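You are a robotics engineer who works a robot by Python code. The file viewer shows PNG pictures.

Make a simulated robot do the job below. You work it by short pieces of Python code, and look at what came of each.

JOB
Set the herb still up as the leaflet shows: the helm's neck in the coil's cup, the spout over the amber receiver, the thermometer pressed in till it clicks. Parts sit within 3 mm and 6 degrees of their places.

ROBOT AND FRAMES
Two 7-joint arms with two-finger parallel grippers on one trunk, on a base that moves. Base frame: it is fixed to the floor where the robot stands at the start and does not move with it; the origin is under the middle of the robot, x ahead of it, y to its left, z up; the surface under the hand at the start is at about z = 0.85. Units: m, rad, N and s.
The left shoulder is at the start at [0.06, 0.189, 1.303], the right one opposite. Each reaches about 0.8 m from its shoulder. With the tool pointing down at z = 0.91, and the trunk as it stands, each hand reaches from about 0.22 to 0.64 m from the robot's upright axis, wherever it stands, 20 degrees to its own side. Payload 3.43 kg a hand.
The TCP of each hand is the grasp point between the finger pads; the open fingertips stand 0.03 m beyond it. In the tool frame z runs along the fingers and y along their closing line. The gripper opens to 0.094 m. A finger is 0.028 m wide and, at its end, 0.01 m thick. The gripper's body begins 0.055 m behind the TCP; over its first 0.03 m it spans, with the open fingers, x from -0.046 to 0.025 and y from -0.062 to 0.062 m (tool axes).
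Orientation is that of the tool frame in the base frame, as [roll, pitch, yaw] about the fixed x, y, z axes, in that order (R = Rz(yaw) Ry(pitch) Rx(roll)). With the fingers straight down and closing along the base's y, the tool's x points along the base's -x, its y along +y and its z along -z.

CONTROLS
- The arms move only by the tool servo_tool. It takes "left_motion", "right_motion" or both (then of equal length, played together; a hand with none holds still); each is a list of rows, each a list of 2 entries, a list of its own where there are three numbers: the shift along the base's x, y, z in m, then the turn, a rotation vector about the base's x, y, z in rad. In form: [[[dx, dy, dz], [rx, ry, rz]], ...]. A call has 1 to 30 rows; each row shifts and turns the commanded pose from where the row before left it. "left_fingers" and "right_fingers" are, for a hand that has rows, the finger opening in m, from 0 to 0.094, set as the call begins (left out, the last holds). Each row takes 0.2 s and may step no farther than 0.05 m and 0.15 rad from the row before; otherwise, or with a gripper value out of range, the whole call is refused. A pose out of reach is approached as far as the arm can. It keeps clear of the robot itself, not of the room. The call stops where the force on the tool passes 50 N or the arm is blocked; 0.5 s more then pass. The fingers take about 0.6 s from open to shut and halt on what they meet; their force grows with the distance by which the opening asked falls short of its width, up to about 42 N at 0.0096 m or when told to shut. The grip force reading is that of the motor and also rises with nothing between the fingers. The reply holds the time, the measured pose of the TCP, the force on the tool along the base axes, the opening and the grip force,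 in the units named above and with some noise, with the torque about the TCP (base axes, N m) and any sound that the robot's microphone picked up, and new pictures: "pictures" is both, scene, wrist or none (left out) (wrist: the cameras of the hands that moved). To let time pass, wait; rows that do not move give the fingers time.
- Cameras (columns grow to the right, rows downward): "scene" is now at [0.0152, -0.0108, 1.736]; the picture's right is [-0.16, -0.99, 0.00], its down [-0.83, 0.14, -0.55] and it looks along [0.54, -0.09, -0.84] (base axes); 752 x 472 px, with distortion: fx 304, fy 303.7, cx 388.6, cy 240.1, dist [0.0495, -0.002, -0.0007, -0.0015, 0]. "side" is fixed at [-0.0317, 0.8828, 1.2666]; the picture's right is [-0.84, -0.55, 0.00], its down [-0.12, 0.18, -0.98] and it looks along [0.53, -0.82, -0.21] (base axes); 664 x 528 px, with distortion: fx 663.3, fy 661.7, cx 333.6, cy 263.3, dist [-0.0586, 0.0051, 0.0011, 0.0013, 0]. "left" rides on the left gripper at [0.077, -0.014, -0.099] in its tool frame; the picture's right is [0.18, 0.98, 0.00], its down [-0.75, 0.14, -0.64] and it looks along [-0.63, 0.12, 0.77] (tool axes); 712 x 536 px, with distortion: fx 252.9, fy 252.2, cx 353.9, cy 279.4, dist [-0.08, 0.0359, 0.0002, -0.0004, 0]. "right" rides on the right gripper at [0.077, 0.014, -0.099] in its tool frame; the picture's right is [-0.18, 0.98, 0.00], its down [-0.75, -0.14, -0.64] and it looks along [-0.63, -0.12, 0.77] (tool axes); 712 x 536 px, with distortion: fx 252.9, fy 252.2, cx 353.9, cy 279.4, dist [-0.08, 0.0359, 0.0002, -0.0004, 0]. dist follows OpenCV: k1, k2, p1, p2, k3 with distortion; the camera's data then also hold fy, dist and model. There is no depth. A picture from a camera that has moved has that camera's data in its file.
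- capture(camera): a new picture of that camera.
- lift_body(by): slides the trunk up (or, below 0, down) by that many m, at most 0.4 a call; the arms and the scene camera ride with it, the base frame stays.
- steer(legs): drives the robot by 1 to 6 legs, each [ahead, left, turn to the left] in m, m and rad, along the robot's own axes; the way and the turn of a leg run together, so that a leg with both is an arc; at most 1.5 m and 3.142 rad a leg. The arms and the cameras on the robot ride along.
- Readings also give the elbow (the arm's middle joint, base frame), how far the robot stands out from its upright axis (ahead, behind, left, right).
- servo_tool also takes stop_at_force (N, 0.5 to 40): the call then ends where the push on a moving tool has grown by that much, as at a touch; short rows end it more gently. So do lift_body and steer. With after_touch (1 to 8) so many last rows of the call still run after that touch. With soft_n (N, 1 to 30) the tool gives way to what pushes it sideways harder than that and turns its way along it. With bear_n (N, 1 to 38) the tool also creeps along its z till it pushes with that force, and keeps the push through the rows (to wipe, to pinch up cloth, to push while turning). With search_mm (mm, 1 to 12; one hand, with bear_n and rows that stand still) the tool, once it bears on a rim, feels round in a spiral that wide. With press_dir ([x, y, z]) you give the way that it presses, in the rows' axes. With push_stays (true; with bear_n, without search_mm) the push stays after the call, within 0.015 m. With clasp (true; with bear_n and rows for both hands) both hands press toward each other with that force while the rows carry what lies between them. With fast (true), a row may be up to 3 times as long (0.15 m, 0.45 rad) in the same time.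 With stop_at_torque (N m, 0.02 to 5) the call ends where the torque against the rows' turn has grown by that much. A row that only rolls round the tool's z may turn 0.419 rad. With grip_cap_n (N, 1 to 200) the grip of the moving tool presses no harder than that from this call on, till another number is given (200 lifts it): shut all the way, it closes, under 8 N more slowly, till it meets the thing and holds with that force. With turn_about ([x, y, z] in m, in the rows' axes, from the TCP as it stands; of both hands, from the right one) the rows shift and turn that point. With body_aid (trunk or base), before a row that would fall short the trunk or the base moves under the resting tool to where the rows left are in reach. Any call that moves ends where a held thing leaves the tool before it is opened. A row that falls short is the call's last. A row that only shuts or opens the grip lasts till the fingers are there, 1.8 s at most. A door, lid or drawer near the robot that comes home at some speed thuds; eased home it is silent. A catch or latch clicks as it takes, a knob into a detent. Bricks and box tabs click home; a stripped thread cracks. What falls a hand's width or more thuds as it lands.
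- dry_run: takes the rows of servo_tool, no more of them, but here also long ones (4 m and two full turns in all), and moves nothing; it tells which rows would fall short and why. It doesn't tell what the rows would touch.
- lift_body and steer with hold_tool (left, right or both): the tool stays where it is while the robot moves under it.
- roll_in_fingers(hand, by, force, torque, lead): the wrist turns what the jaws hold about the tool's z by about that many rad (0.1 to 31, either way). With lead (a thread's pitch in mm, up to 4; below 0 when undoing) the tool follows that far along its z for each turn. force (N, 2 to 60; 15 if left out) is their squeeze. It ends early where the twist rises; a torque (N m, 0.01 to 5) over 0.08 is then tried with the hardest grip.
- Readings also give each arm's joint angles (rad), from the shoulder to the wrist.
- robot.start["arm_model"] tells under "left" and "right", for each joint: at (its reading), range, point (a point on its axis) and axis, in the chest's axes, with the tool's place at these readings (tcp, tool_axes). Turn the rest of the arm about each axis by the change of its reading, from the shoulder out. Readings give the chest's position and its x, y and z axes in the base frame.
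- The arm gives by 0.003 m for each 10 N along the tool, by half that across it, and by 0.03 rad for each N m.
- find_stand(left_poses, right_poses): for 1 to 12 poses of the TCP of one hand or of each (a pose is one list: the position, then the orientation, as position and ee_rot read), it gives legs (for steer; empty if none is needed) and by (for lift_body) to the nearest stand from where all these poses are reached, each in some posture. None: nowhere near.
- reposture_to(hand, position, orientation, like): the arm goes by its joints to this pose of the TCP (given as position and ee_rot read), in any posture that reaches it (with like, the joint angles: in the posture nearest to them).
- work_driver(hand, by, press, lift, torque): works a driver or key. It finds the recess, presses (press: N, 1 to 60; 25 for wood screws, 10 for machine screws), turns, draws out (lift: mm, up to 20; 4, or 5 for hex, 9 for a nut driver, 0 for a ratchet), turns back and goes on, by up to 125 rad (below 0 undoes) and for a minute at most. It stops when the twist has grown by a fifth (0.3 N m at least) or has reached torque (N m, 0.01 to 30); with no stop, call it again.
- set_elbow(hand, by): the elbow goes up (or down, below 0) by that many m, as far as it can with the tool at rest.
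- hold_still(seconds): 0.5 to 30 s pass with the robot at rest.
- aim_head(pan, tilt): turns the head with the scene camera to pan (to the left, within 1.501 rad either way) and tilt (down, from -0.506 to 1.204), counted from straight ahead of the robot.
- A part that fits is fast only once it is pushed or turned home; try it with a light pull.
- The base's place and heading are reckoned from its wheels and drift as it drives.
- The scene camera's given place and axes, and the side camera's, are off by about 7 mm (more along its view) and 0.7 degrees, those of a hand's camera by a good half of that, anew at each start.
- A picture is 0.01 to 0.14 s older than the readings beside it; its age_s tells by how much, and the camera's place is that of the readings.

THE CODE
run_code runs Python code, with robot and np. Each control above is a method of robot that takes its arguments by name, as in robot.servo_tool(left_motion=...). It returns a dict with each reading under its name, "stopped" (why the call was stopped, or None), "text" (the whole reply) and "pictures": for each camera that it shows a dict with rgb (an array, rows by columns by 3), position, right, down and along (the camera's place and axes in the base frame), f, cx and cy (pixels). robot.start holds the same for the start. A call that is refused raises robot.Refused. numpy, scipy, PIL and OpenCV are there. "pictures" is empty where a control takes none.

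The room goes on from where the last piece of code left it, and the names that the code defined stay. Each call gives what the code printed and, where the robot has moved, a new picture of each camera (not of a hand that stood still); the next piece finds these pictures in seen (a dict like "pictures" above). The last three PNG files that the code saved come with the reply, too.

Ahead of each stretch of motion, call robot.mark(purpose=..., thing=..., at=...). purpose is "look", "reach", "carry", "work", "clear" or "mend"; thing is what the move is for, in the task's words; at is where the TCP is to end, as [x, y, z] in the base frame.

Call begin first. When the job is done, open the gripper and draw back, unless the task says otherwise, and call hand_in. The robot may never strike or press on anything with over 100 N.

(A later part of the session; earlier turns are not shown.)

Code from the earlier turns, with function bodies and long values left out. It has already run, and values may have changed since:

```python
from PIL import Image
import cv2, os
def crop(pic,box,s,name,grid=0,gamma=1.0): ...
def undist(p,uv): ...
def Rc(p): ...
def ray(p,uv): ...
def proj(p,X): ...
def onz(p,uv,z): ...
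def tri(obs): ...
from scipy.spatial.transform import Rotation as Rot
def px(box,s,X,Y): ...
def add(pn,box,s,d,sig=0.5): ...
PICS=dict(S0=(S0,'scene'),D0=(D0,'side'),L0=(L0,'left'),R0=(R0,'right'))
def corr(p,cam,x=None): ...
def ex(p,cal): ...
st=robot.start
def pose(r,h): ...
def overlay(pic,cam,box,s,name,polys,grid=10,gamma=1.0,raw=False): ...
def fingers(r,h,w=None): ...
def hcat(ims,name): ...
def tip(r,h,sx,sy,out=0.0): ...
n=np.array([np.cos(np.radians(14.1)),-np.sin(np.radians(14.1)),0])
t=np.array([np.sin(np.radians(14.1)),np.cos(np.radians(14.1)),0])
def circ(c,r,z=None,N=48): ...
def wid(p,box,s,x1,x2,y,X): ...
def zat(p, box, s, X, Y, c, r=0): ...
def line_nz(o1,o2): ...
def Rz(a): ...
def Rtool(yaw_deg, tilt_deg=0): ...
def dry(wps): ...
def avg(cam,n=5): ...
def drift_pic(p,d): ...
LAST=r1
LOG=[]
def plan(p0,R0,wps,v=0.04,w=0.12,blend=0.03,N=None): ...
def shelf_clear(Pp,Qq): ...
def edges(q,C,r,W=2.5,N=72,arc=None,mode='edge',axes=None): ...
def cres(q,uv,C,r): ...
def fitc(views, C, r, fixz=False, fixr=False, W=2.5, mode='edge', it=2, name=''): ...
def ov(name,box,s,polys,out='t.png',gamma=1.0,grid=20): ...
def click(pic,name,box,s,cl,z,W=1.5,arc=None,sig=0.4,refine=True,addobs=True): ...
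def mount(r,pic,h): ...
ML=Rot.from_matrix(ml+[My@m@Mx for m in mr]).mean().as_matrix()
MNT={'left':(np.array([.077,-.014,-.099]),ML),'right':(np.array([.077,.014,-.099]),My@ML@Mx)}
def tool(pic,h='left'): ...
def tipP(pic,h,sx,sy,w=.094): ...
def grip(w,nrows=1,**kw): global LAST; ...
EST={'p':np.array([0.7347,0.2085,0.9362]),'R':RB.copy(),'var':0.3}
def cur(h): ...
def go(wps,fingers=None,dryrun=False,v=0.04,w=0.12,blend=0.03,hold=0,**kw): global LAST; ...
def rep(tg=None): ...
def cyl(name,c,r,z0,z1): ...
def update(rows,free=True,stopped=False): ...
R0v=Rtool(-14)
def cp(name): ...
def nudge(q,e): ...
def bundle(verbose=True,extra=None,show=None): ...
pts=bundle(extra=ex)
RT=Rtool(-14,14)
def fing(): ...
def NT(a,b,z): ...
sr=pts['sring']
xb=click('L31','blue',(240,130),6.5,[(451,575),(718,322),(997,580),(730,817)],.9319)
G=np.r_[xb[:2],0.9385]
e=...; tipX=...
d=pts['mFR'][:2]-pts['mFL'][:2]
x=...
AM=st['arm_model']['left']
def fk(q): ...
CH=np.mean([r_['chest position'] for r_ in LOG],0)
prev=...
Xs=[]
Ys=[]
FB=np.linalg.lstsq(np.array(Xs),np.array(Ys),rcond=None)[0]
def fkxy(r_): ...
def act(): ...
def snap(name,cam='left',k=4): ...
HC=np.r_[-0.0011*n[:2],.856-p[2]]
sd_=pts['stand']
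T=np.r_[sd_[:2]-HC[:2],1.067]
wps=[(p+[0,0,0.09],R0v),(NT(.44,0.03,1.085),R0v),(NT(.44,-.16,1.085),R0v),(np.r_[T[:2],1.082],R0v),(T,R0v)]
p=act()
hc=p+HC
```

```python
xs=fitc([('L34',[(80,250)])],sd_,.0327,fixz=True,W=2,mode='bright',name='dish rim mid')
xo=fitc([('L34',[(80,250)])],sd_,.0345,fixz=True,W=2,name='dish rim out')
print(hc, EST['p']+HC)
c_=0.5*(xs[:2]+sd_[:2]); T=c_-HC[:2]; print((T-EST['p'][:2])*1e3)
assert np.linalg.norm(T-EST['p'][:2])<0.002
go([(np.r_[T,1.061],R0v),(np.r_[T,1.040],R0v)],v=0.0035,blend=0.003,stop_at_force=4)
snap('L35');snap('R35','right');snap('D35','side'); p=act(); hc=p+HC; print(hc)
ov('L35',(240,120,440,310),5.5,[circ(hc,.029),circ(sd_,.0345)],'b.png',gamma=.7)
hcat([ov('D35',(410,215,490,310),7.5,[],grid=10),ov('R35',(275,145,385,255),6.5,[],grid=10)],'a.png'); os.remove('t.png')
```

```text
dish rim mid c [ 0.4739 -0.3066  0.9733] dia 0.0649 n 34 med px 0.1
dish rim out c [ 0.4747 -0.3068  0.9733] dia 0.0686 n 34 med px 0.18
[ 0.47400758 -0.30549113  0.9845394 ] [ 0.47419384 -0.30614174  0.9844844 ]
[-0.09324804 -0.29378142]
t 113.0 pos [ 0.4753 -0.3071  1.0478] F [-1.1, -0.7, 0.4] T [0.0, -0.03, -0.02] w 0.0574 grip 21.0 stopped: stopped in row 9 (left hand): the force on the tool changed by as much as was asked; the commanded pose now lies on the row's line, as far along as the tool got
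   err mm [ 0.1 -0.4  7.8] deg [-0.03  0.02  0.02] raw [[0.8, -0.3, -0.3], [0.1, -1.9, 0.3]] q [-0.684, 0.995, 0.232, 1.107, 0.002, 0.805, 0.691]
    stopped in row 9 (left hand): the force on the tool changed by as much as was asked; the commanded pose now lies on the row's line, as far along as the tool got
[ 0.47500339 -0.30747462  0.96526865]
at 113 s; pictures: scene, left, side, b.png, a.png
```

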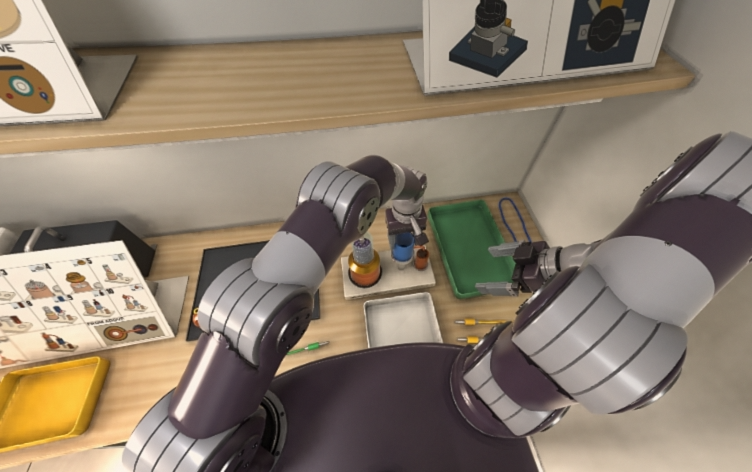

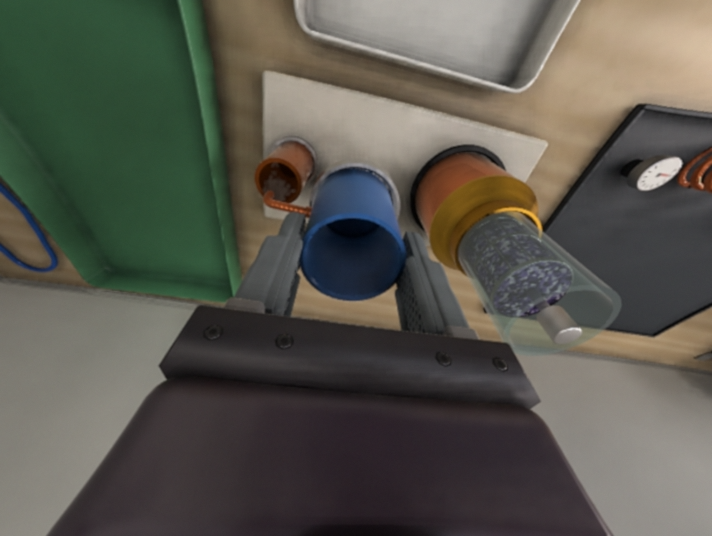

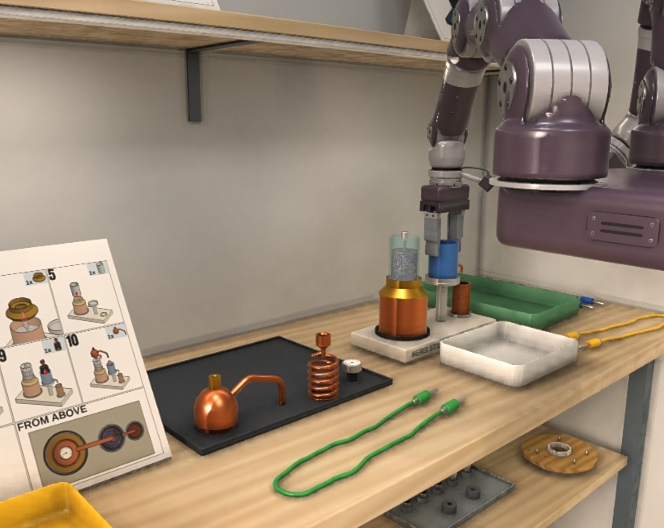

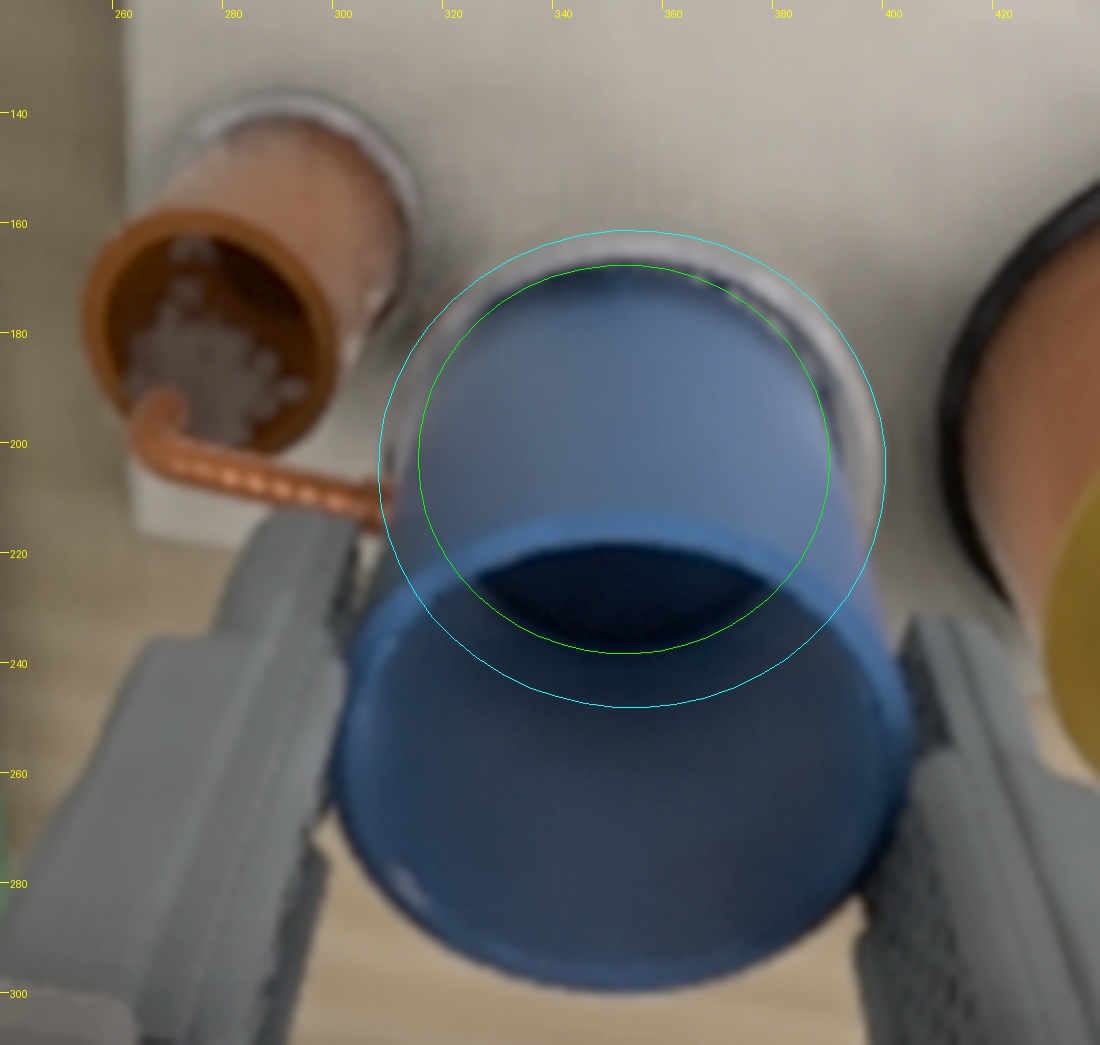

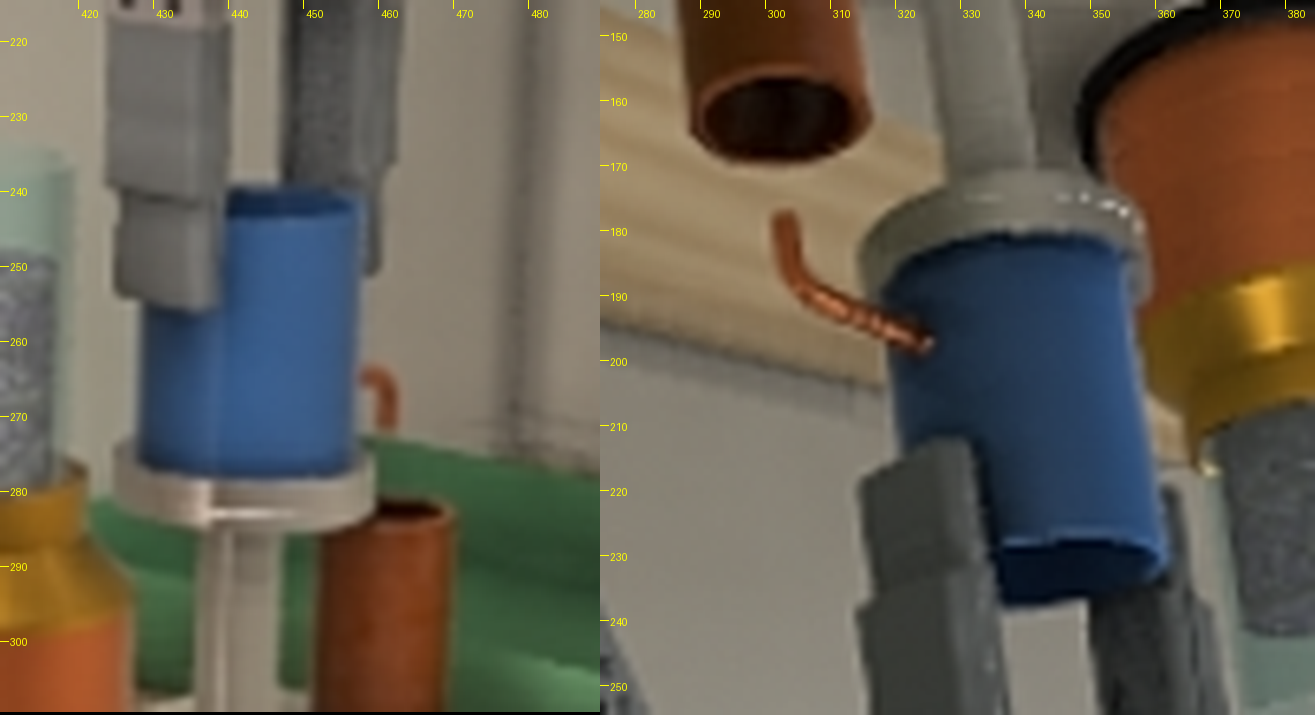

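```python
tp,e=tri([(cp('R35'),px((275,145),6.5,184,214)),(cp('D35'),px((410,215),7.5,385,428)),(cp('L35'),px((240,120),5.5,166,405))]); print('tip',tp,e)
rv,e=tri([(cp('R35'),px((275,145),6.5,177,113)),(cp('D35'),px((410,215),7.5,383,511)),(cp('L35'),px((240,120),5.5,208,338))]); print('receiver',rv,e)
print((tp-rv)@n,(tp-rv)@t)
for z in(.965,):
    ov('L5',(40,130,240,280),5,[circ(sd_,.0345),circ(sd_,.030,z),circ(sd_,.030,.971)],'b.png',gamma=.8)
```

```text
tip [ 0.45926231 -0.36791305  0.97000896] [array([-0.1,  1. ]), array([0.5, 0.6]), array([0.3, 0.5])]
receiver [ 0.4581495  -0.36721772  0.94729912] [array([-0.1,  0.8]), array([0.6, 0.5]), array([0.6, 0.9])]
0.0012486791518147038 -0.00040327604048360116
at 113 s; pictures: b.png
```

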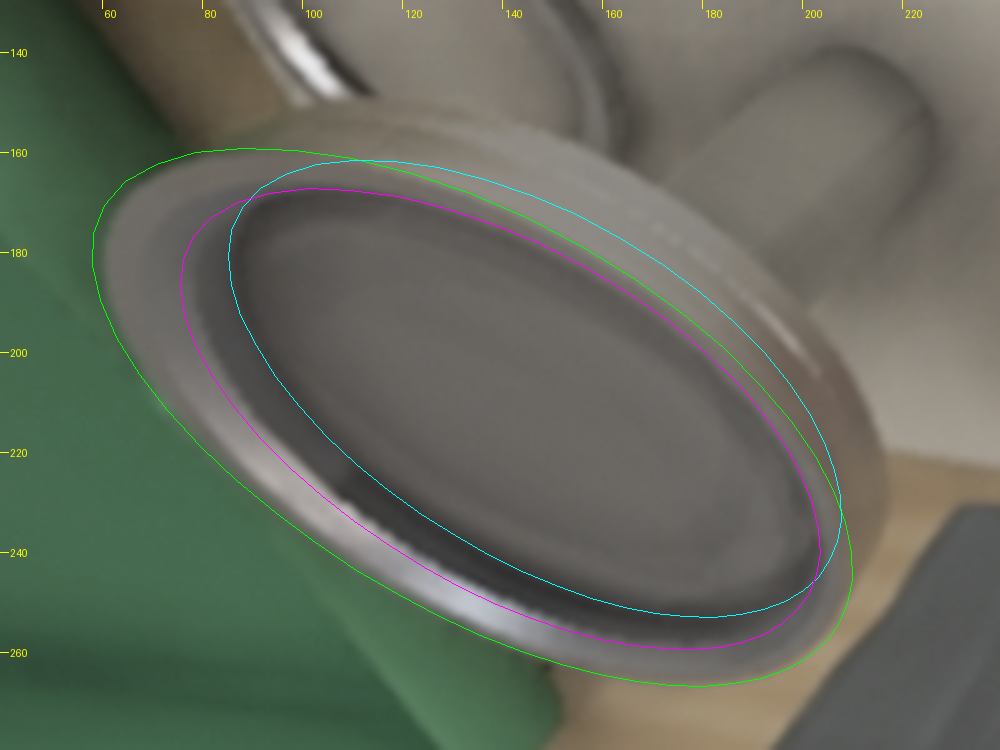

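```python
CC=np.array([0.4746,-0.3070,1.0405])
robot.mark(purpose="clear",thing="blue cooler",at=[0.4753,-0.3071,1.09])
grip(0.072)
cu=pts['cup']; p,R=cur('left')
G=np.r_[cu[:2]-0.0053*n[:2],0.9704]
robot.mark(purpose="reach",thing="coil",at=[float(a) for a in G])
wps=[(p+[0,0,0.05],R0v),(NT(.43,-.16,1.10),Rtool(-14,4)),(NT(.43,0.03,1.09),Rtool(-14,10)),(np.r_[G[:2],1.02],RT)]
go(wps+[(G,RT)],blend=0.025,dryrun=True)
go(wps,blend=0.025)
snap('L36');snap('D36','side');snap('R36','right')
ov('L36',(290,95,430,235),7,[circ(cu,.0117),circ(cu,.0233,.925)],'a.png',gamma=.8)
hcat([ov('D36',(380,220,490,330),6,cyl('D36',CC,.029,.965,1.0405),grid=10),ov('R36',(275,145,415,265),5.5,cyl('R36',CC,.029,.965,1.0405),grid=10)],'b.png'); os.remove('t.png')
```

```text
t 113.5 pos [ 0.4753 -0.3071  1.0478] F [0.6, -0.3, -0.2] T [0.03, 0.0, 0.04] w 0.0727 grip 0.2 stopped: None
NOT RUN 16 rows; shelf 0.048 every row is in reach
t 117.0 pos [0.4904 0.0859 1.0199] F [0.3, 0.7, -0.2] T [0.0, 0.0, -0.01] w 0.0727 grip 0.0 stopped: None
   err mm [-0.2 -0.4 -0.1] deg [ 0.06  0.05 -0.02] raw [[-0.9, -1.7, -1.6], [-0.6, -1.5, 0.5]] q [0.206, 0.133, 1.155, 1.653, -0.906, -0.056, 0.709]
at 117 s; pictures: scene, left, side, a.png, b.png
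```

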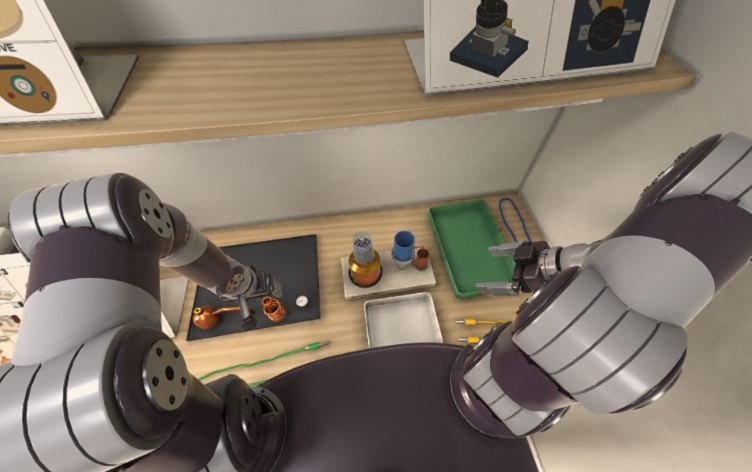

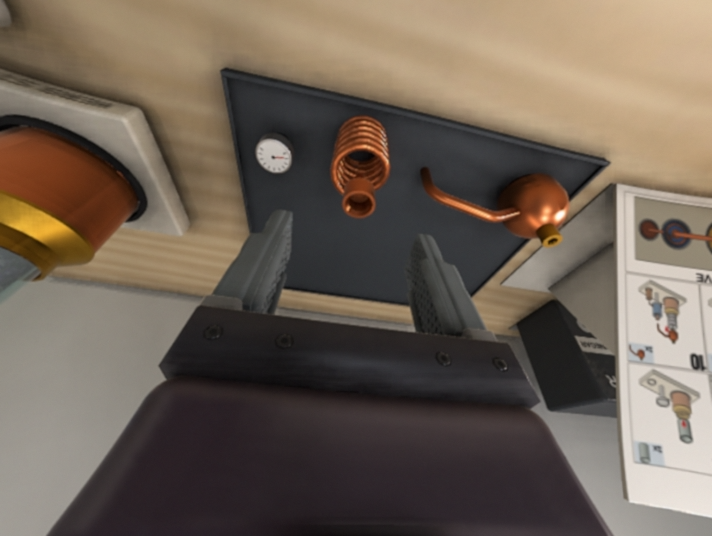

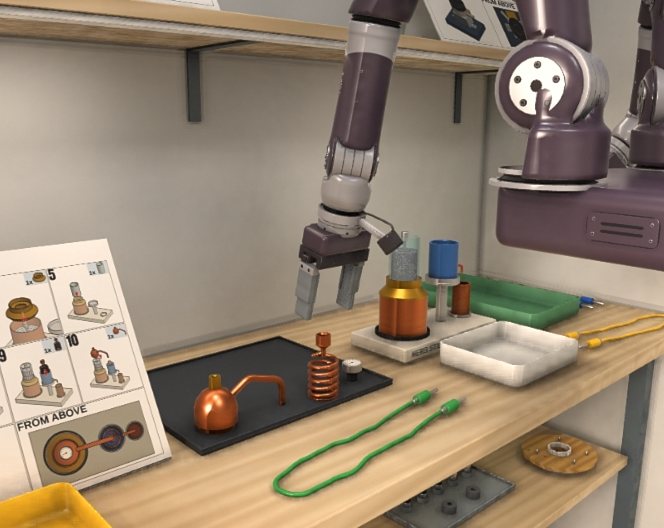

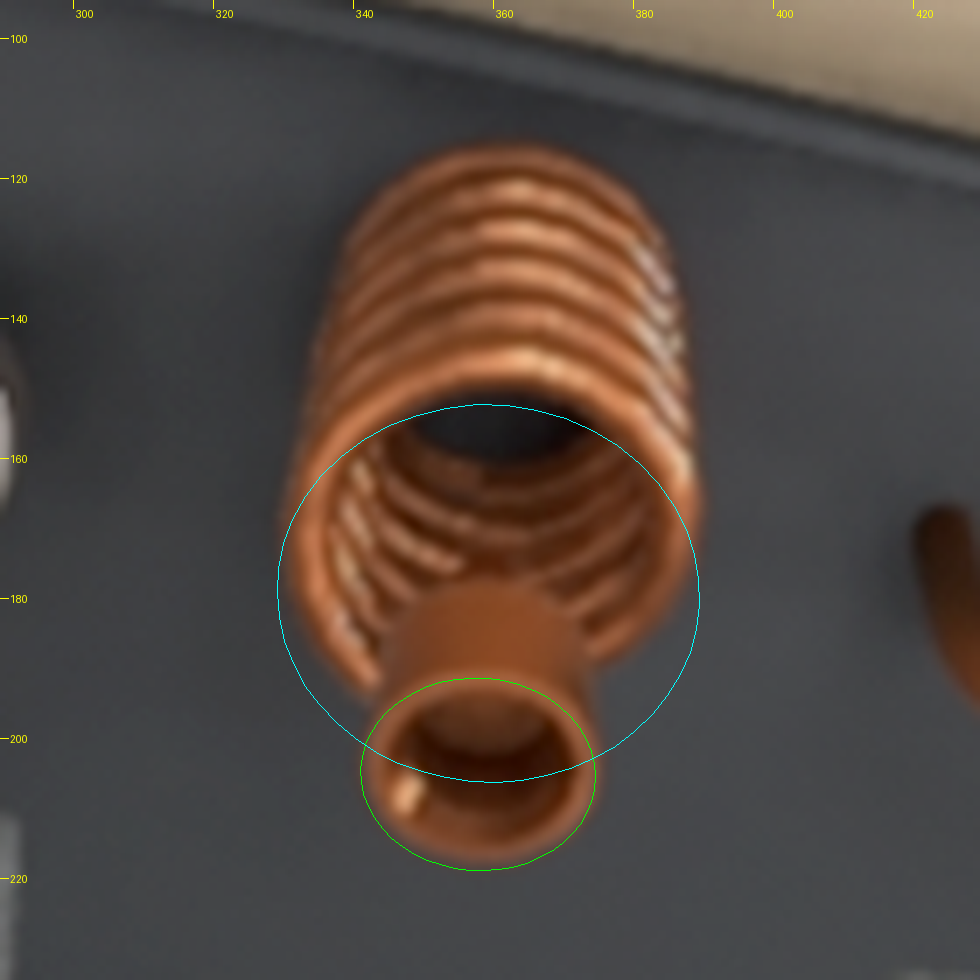

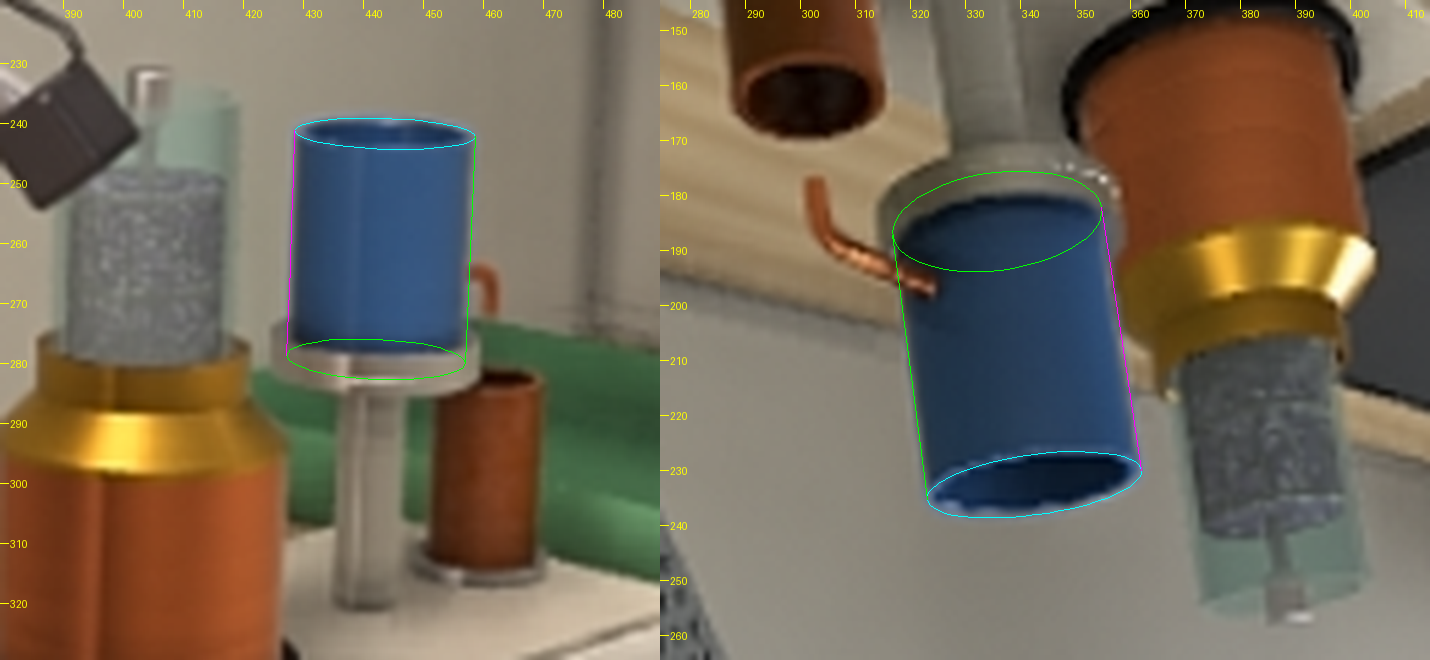

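```python
# leaflet plane
A1=np.array([0.69206898,0.31476541,1.11308541]); A0=np.array([0.54667543,0.35308998,0.85441829])
ev=(A1-A0)/np.linalg.norm(A1-A0); eu=-np.array([np.sin(np.radians(14.7)),np.cos(np.radians(14.7)),0]); eu-=ev*(eu@ev); eu/=np.linalg.norm(eu)
def rect(name,u0,u1,v0,v1,res,gamma=.8):
    q=cp(name); U,V=np.meshgrid(np.arange(u0,u1,res),np.arange(v1,v0,-res))
    X=A0+U.reshape(-1,1)*eu+V.reshape(-1,1)*ev; uv=proj(q,X).astype(np.float32)
    im=cv2.remap(q['rgb'],uv[:,0].reshape(U.shape),uv[:,1].reshape(U.shape),cv2.INTER_LANCZOS4).astype(float)
    im=(im-np.percentile(im,0.5))/(np.percentile(im,99)-np.percentile(im,0.5)); return Image.fromarray((255*np.clip(im,0,1)**gamma).astype(np.uint8))
ims=[rect(k,-0.085,-0.02,0.02,0.085,0.00014) for k in('L17','L16','D0')]
hcat(ims,'a.png')
def top(name,c,z,h=0.03,res=0.00013):
    q=cp(name); U,V=np.meshgrid(np.arange(-h,h,res),np.arange(h,-h,-res))
    X=np.r_[c[:2],z]-U.reshape(-1,1)*t+V.reshape(-1,1)*n; uv=proj(q,X).astype(np.float32)
    return Image.fromarray(cv2.remap(q['rgb'],uv[:,0].reshape(U.shape),uv[:,1].reshape(U.shape),cv2.INTER_LANCZOS4))
hcat([top(k,cu,0.92) for k in('L7','L8','L23')],'b.png')
hcat([crop(PICS['L27'][0],(535,255,705,400),4,'t.png',gamma=.7),crop(PICS['D31'][0],(300,325,350,405),8,'t.png')],'c.png'); os.remove('t.png')
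```

```text
at 117 s; pictures: a.png, b.png, c.png
```

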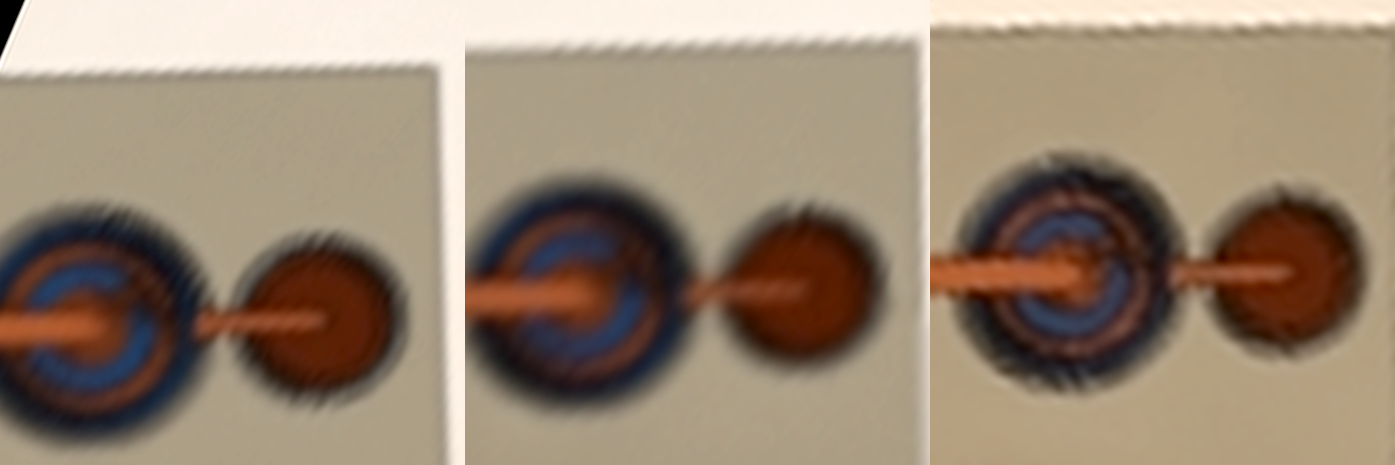

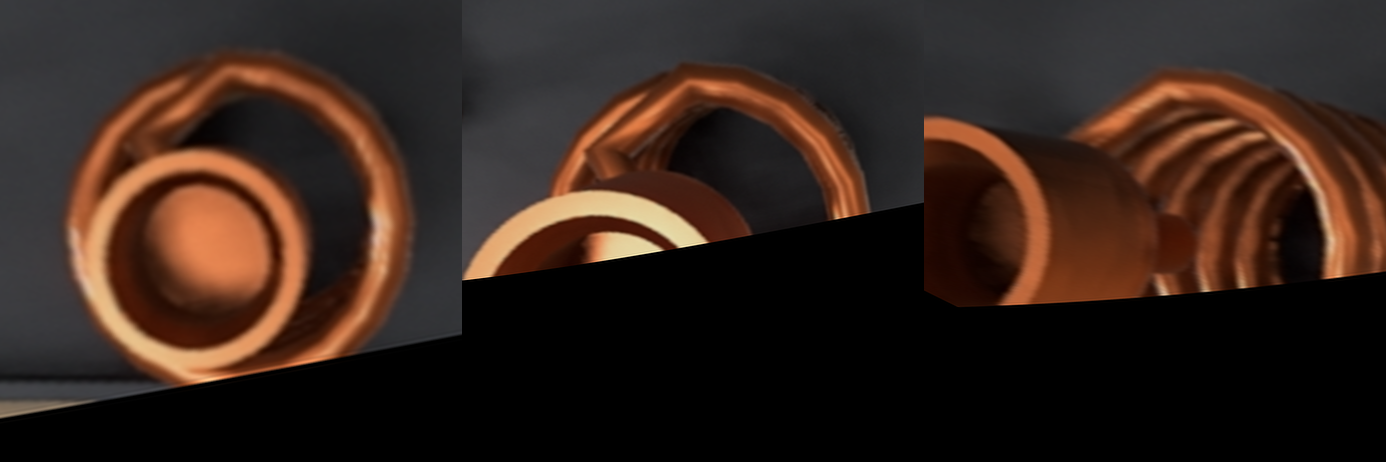

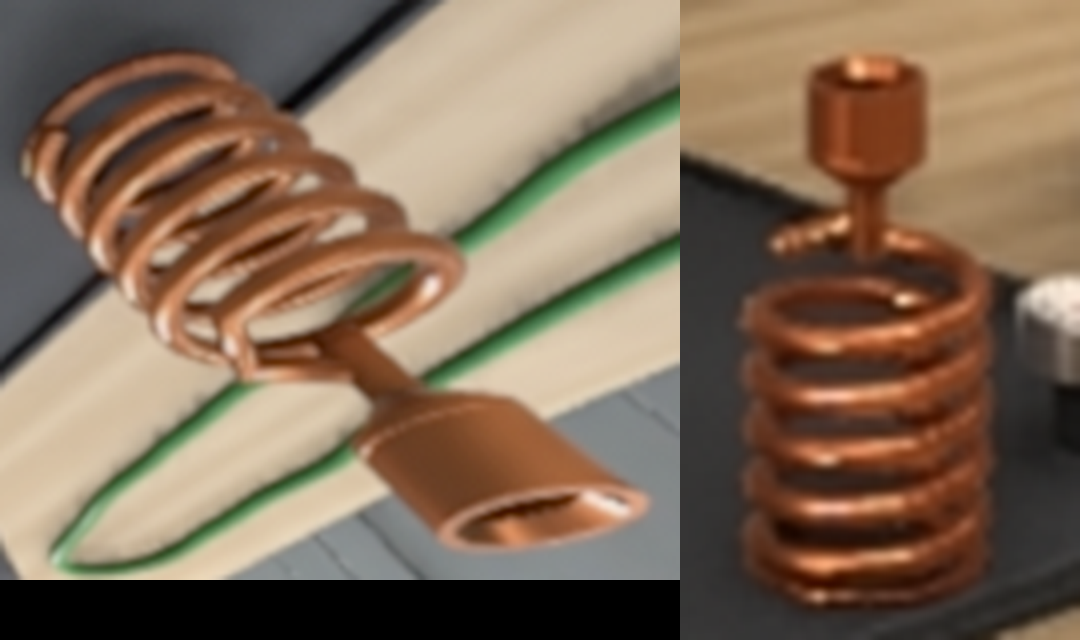

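```python
xc=click('L36','cup',(290,95),7,[(366,770),(484,678),(601,775),(484,865)],.9553,W=1.2)
RP=Rtool(78.3,14); RT2=Rtool(-14.7,14); fw=Rz(np.radians(78.3))@[1,0,0]
cu=0.5*(xc[:3]+pts['cup']); G=np.r_[cu[:2]-0.0053*fw[:2],0.9704]
wps=[(np.r_[G[:2],0.998],RP),(G,RP)]
Tc=np.r_[CC[:2]-0.0053*n[:2],1.168]
go(wps+[(G+[0,0,.06],RP),(NT(.43,0.0,1.17),Rtool(10,14)),(NT(.43,-.16,1.17),RT2),(Tc,RT2),(Tc-[0,0,.09],RT2)],dryrun=True,v=0.08,w=0.2)
robot.mark(purpose="reach",thing="coil",at=[float(a) for a in G])
go(wps,fingers=0.046,v=0.012,w=0.13,blend=0.008)
snap('L37');snap('D37','side'); p=act()
x=fitc(['L37'],cu,.0117,fixz=True,W=3,name='cup'); print((x[:3]-p)@fw,(x[:3]-p)@np.cross([0,0,1],fw))
hcat([ov('L37',(290,120,420,290),5,[circ(cu,.0117),circ(x[:3],x[3])],gamma=.8),ov('D37',(290,300,360,380),9,[circ(cu,.0117)]+fing(),grid=10)],'a.png'); os.remove('t.png')
```

```text
cup clicks [0.4953 0.0856 0.9553] 0.023
   refined c [0.4947 0.0855 0.9553] dia 0.0234 n 70 med px 0.08
NOT RUN 21 rows; shelf 0.047 every row is in reach
t 120.7 pos [0.494  0.0801 0.9703] F [-0.4, 1.0, -0.2] T [-0.01, 0.01, 0.0] w 0.0462 grip 0.1 stopped: None
   err mm [-0.2  0.  -0.1] deg [0.1  0.05 0.02] raw [[-0.9, 0.8, -1.1], [-0.5, -0.6, 0.5]] q [0.009, 0.204, 1.56, 0.967, -0.553, 0.489, 2.112]
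cup c [0.4956 0.0854 0.9553] dia 0.0202 n 45 med px 0.23
0.005499625847907632 -0.0015100450433318622
at 121 s; pictures: scene, left, side, a.png
```

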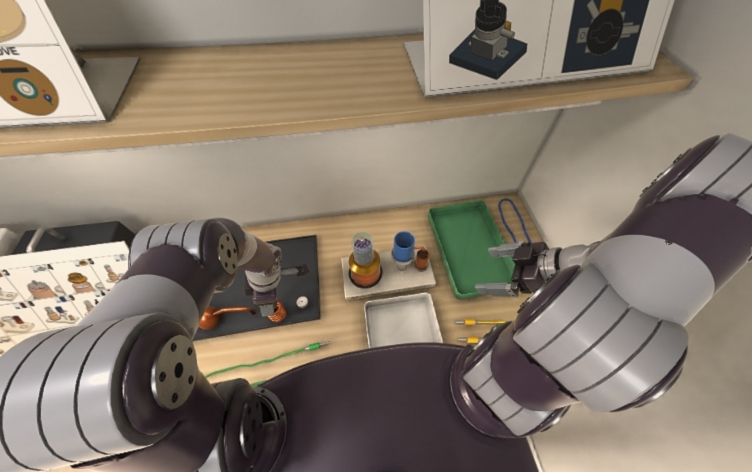

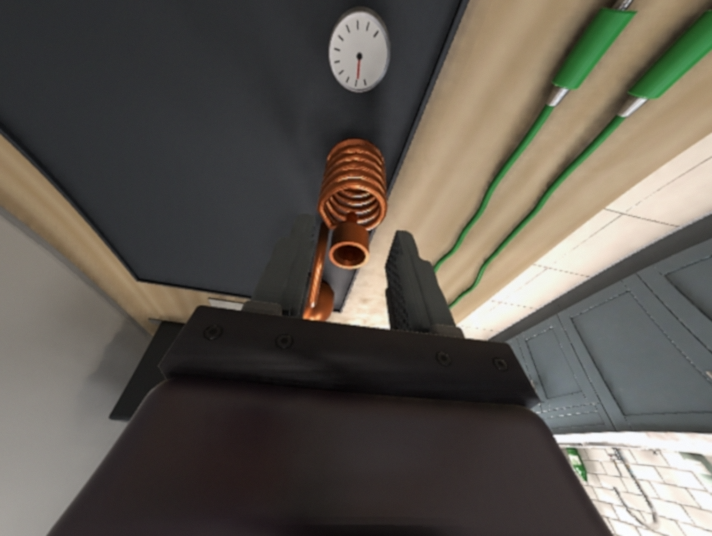

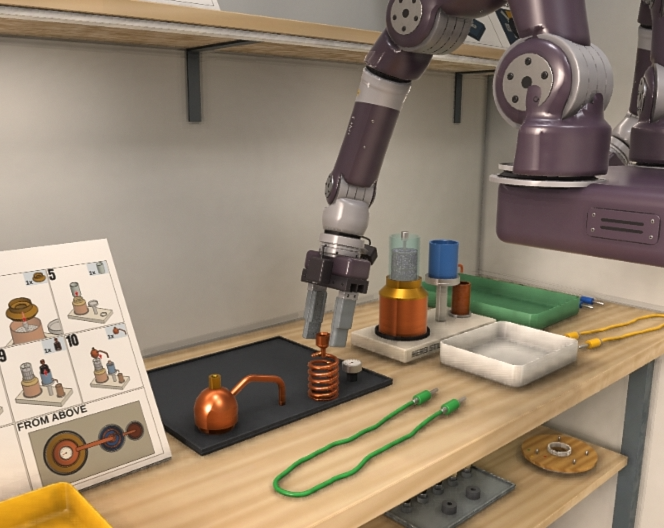

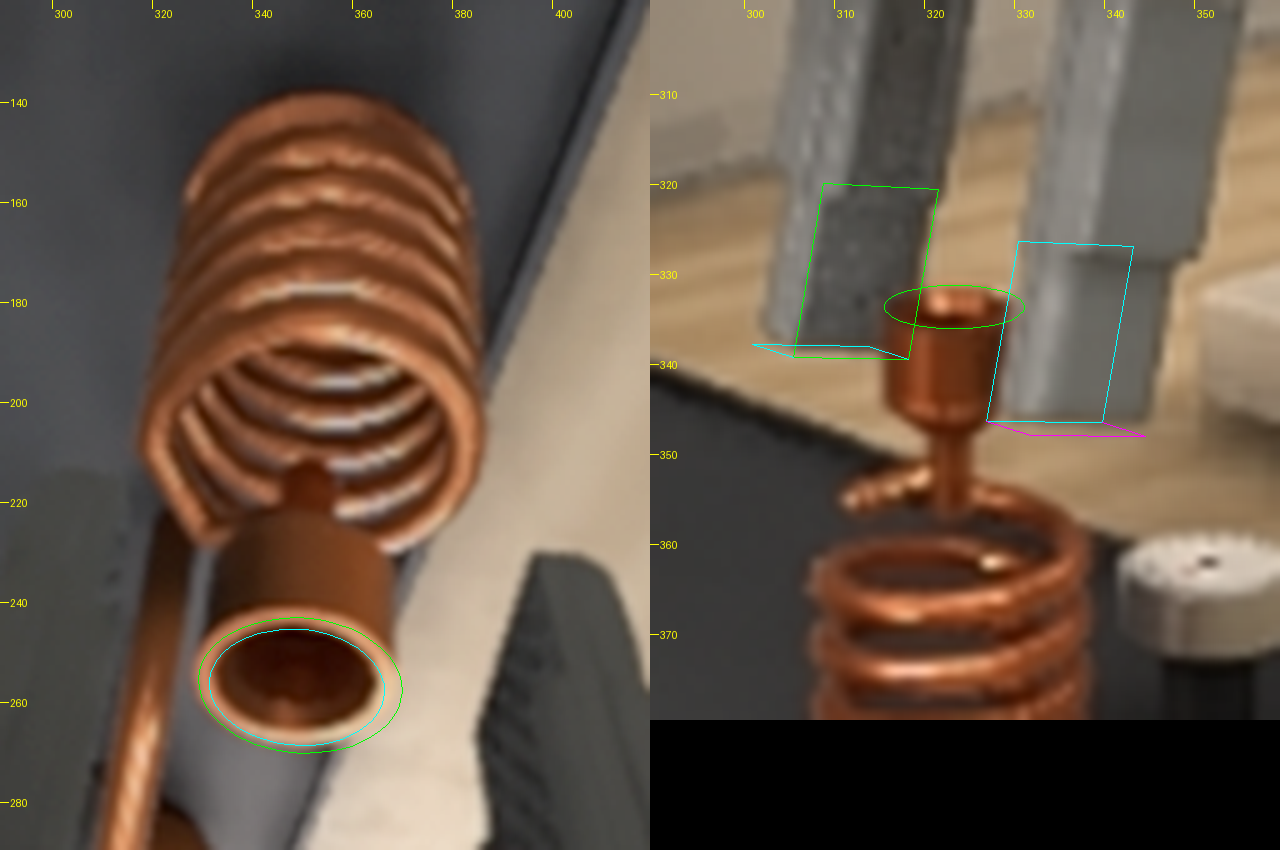

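```python
grip(0.0,grip_cap_n=25)
snap('L37'); p=act(); R=EST['R']
assert 0.018<LAST['left_gripper_width']<0.026
x=fitc([('L37',[(-150,-50),(30,130)])],np.r_[p[:2]+0.0046*fw[:2],.9553],.0115,fixz=True,W=1.5,name='cup'); o=x[:3]-p; print(o@fw,o@np.cross([0,0,1],fw))
ov('L37',(290,120,420,290),5,[circ(x[:3],x[3]),circ(x[:3],.0228,.858)],'c.png',gamma=.8)
HO=np.r_[0.0048*(Rz(np.radians(-14.7))@[1,0,0])[:2],.856-p[2]]
T=np.r_[CC[:2]-HO[:2],1.166]; p,R=cur('left')
wps=[(p+[0,0,.07],RP),(NT(.435,0.02,1.15),Rtool(20,14)),(NT(.435,-.16,1.175),RT2),(np.r_[T[:2],1.176],RT2),(T,RT2)]
robot.mark(purpose="carry",thing="coil",at=[float(T[0]),float(T[1]),1.083])
go(wps,blend=0.03)
snap('L38');snap('R38','right');snap('D38','side'); p=act(); ho=p+HO; print('act-cmd',(p-EST['p'])*1e3)
ov('L38',(295,95,425,280),5.5,[circ(ho,.0228,ho[2]+.002),circ(CC,.029),circ(CC,.0258),circ(ho,.0115,ho[2]+.0993)],'b.png',gamma=.7)
hcat([ov('D38',(410,175,480,265),8,cyl('D38',ho,.0228,ho[2],ho[2]+.065)+[circ(CC,.029)],grid=10),ov('R38',(305,210,395,310),7.2,cyl('R38',ho,.0228,ho[2],ho[2]+.065)+[circ(CC,.029)],grid=10)],'a.png'); os.remove('t.png')
```

```text
t 122.1 pos [0.494  0.0801 0.9703] F [-1.2, 0.7, 0.8] T [0.02, 0.02, -0.01] w 0.0222 grip 23.5 stopped: None
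cup c [0.4947 0.0835 0.9553] dia 0.0233 n 37 med px 0.1
0.0034052131862822624 -0.0005721864729003467
t 126.5 pos [ 0.47   -0.3061  1.1662] F [0.3, 0.0, -0.6] T [0.02, -0.04, 0.01] w 0.0222 grip 23.8 stopped: None
   err mm [ 0.  -0.3  0.2] deg [-0.01 -0.03 -0.03] raw [[0.7, -0.9, 1.0], [-0.4, -1.8, 0.6]] q [-0.759, 0.407, 0.801, 0.911, -0.222, 0.852, 0.885]
act-cmd [ 0.47660782 -0.88217311  0.31897762]
at 127 s; pictures: scene, left, side, c.png, b.png, a.png
```

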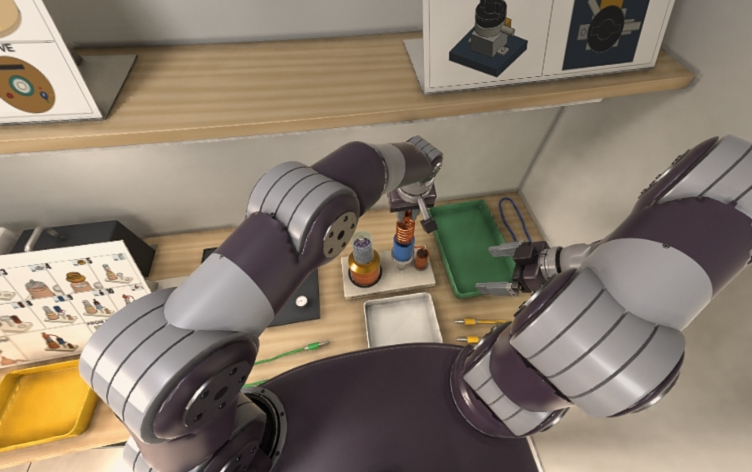

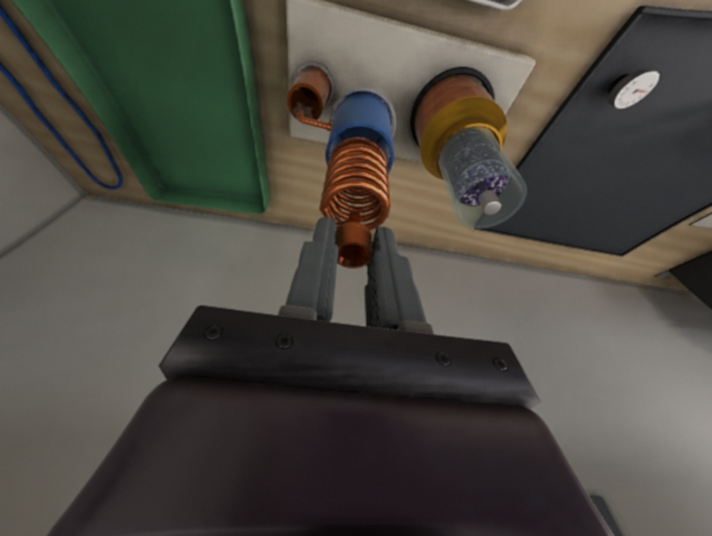

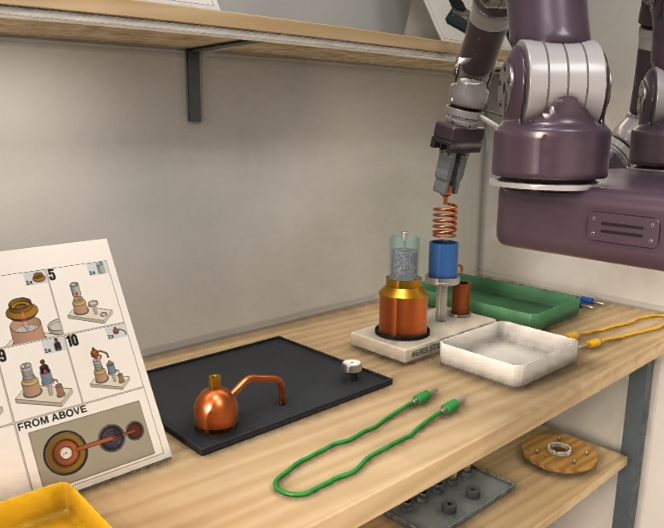

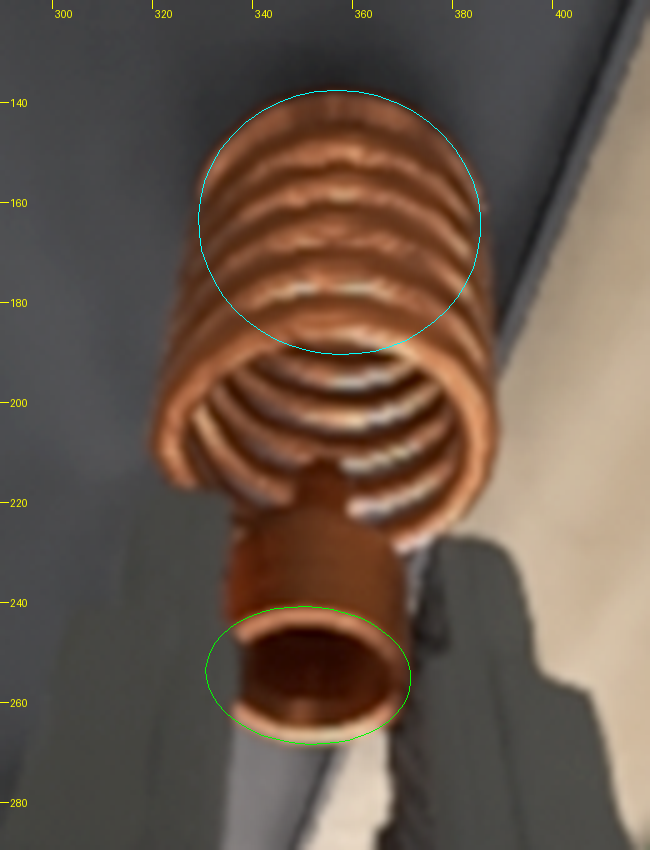

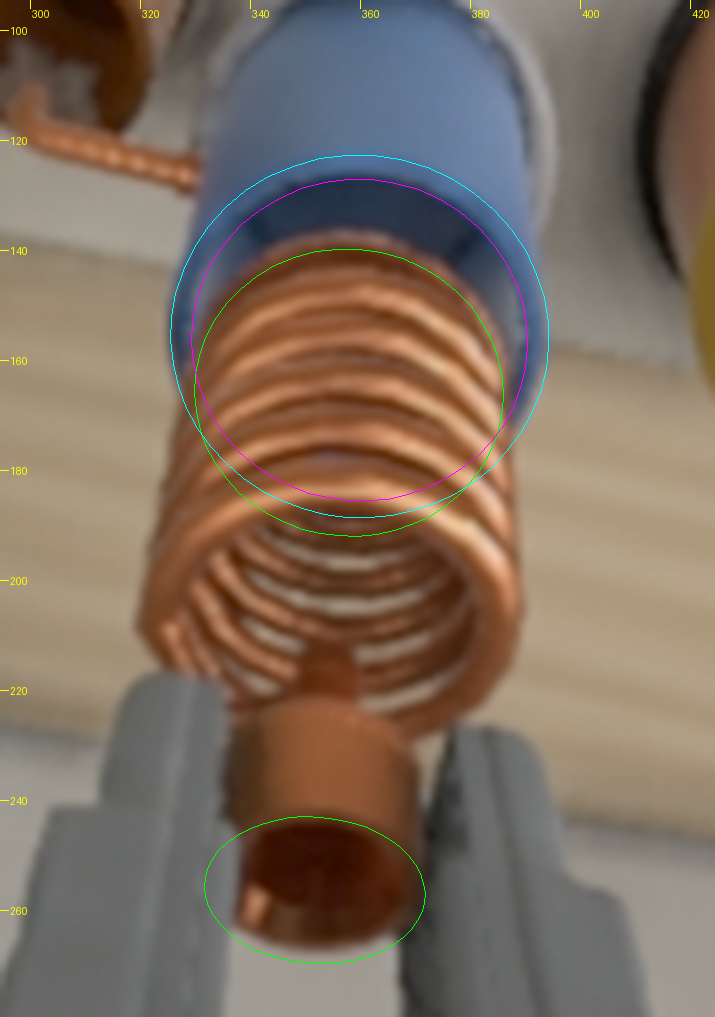

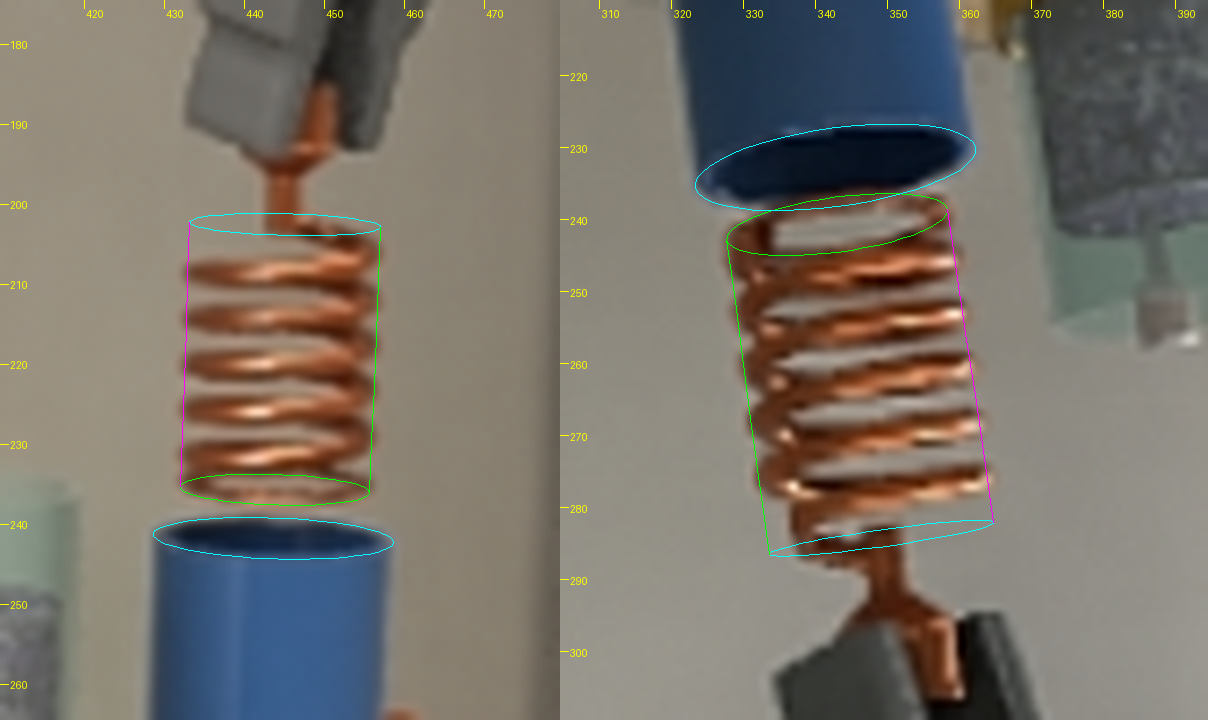

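```python
HO=np.r_[0.0034*(Rz(np.radians(-14.7))@[1,0,0])[:2],HO[2]]
p,R=cur('left'); T=p+[0.0009,0.0003,0]
go([(np.r_[T[:2],1.16],RT2),(np.r_[T[:2],1.076],RT2)],v=0.005,blend=0.003,stop_at_force=3)
snap('L39');snap('R39','right');snap('D39','side'); p=act(); ho=p+HO; print(ho)
ov('L39',(290,130,425,290),6,[circ(CC,.029),circ(CC,.0258),circ(ho,.0115,ho[2]+.0993)],'b.png',gamma=.7)
hcat([ov('D39',(410,205,480,295),8,[circ(CC,.029),circ(CC,.0115,ho[2]+.0993)],grid=10),ov('R39',(300,180,390,280),7.2,[circ(CC,.029),circ(CC,.0115,ho[2]+.0993)],grid=10)],'a.png'); os.remove('t.png')
```

```text
t 130.9 pos [ 0.4709 -0.306   1.0838] F [0.1, 0.1, -0.5] T [-0.06, -0.03, 0.02] w 0.0222 grip 23.5 stopped: stopped in row 19 (left hand): the force on the tool changed by as much as was asked; the commanded pose now lies on the row's line, as far along as the tool got
   err mm [ 0.  -0.2  7.8] deg [-0.01 -0.03 -0.04] raw [[0.1, -0.7, -0.6], [0.2, -0.4, 0.6]] q [-0.757, 0.552, 0.859, 0.876, -0.265, 0.689, 0.942]
    stopped in row 19 (left hand): the force on the tool changed by as much as was asked; the commanded pose now lies on the row's line, as far along as the tool got
[ 0.47470763 -0.30704322  0.96962196]
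at 131 s; pictures: scene, left, side, b.png, a.png
```

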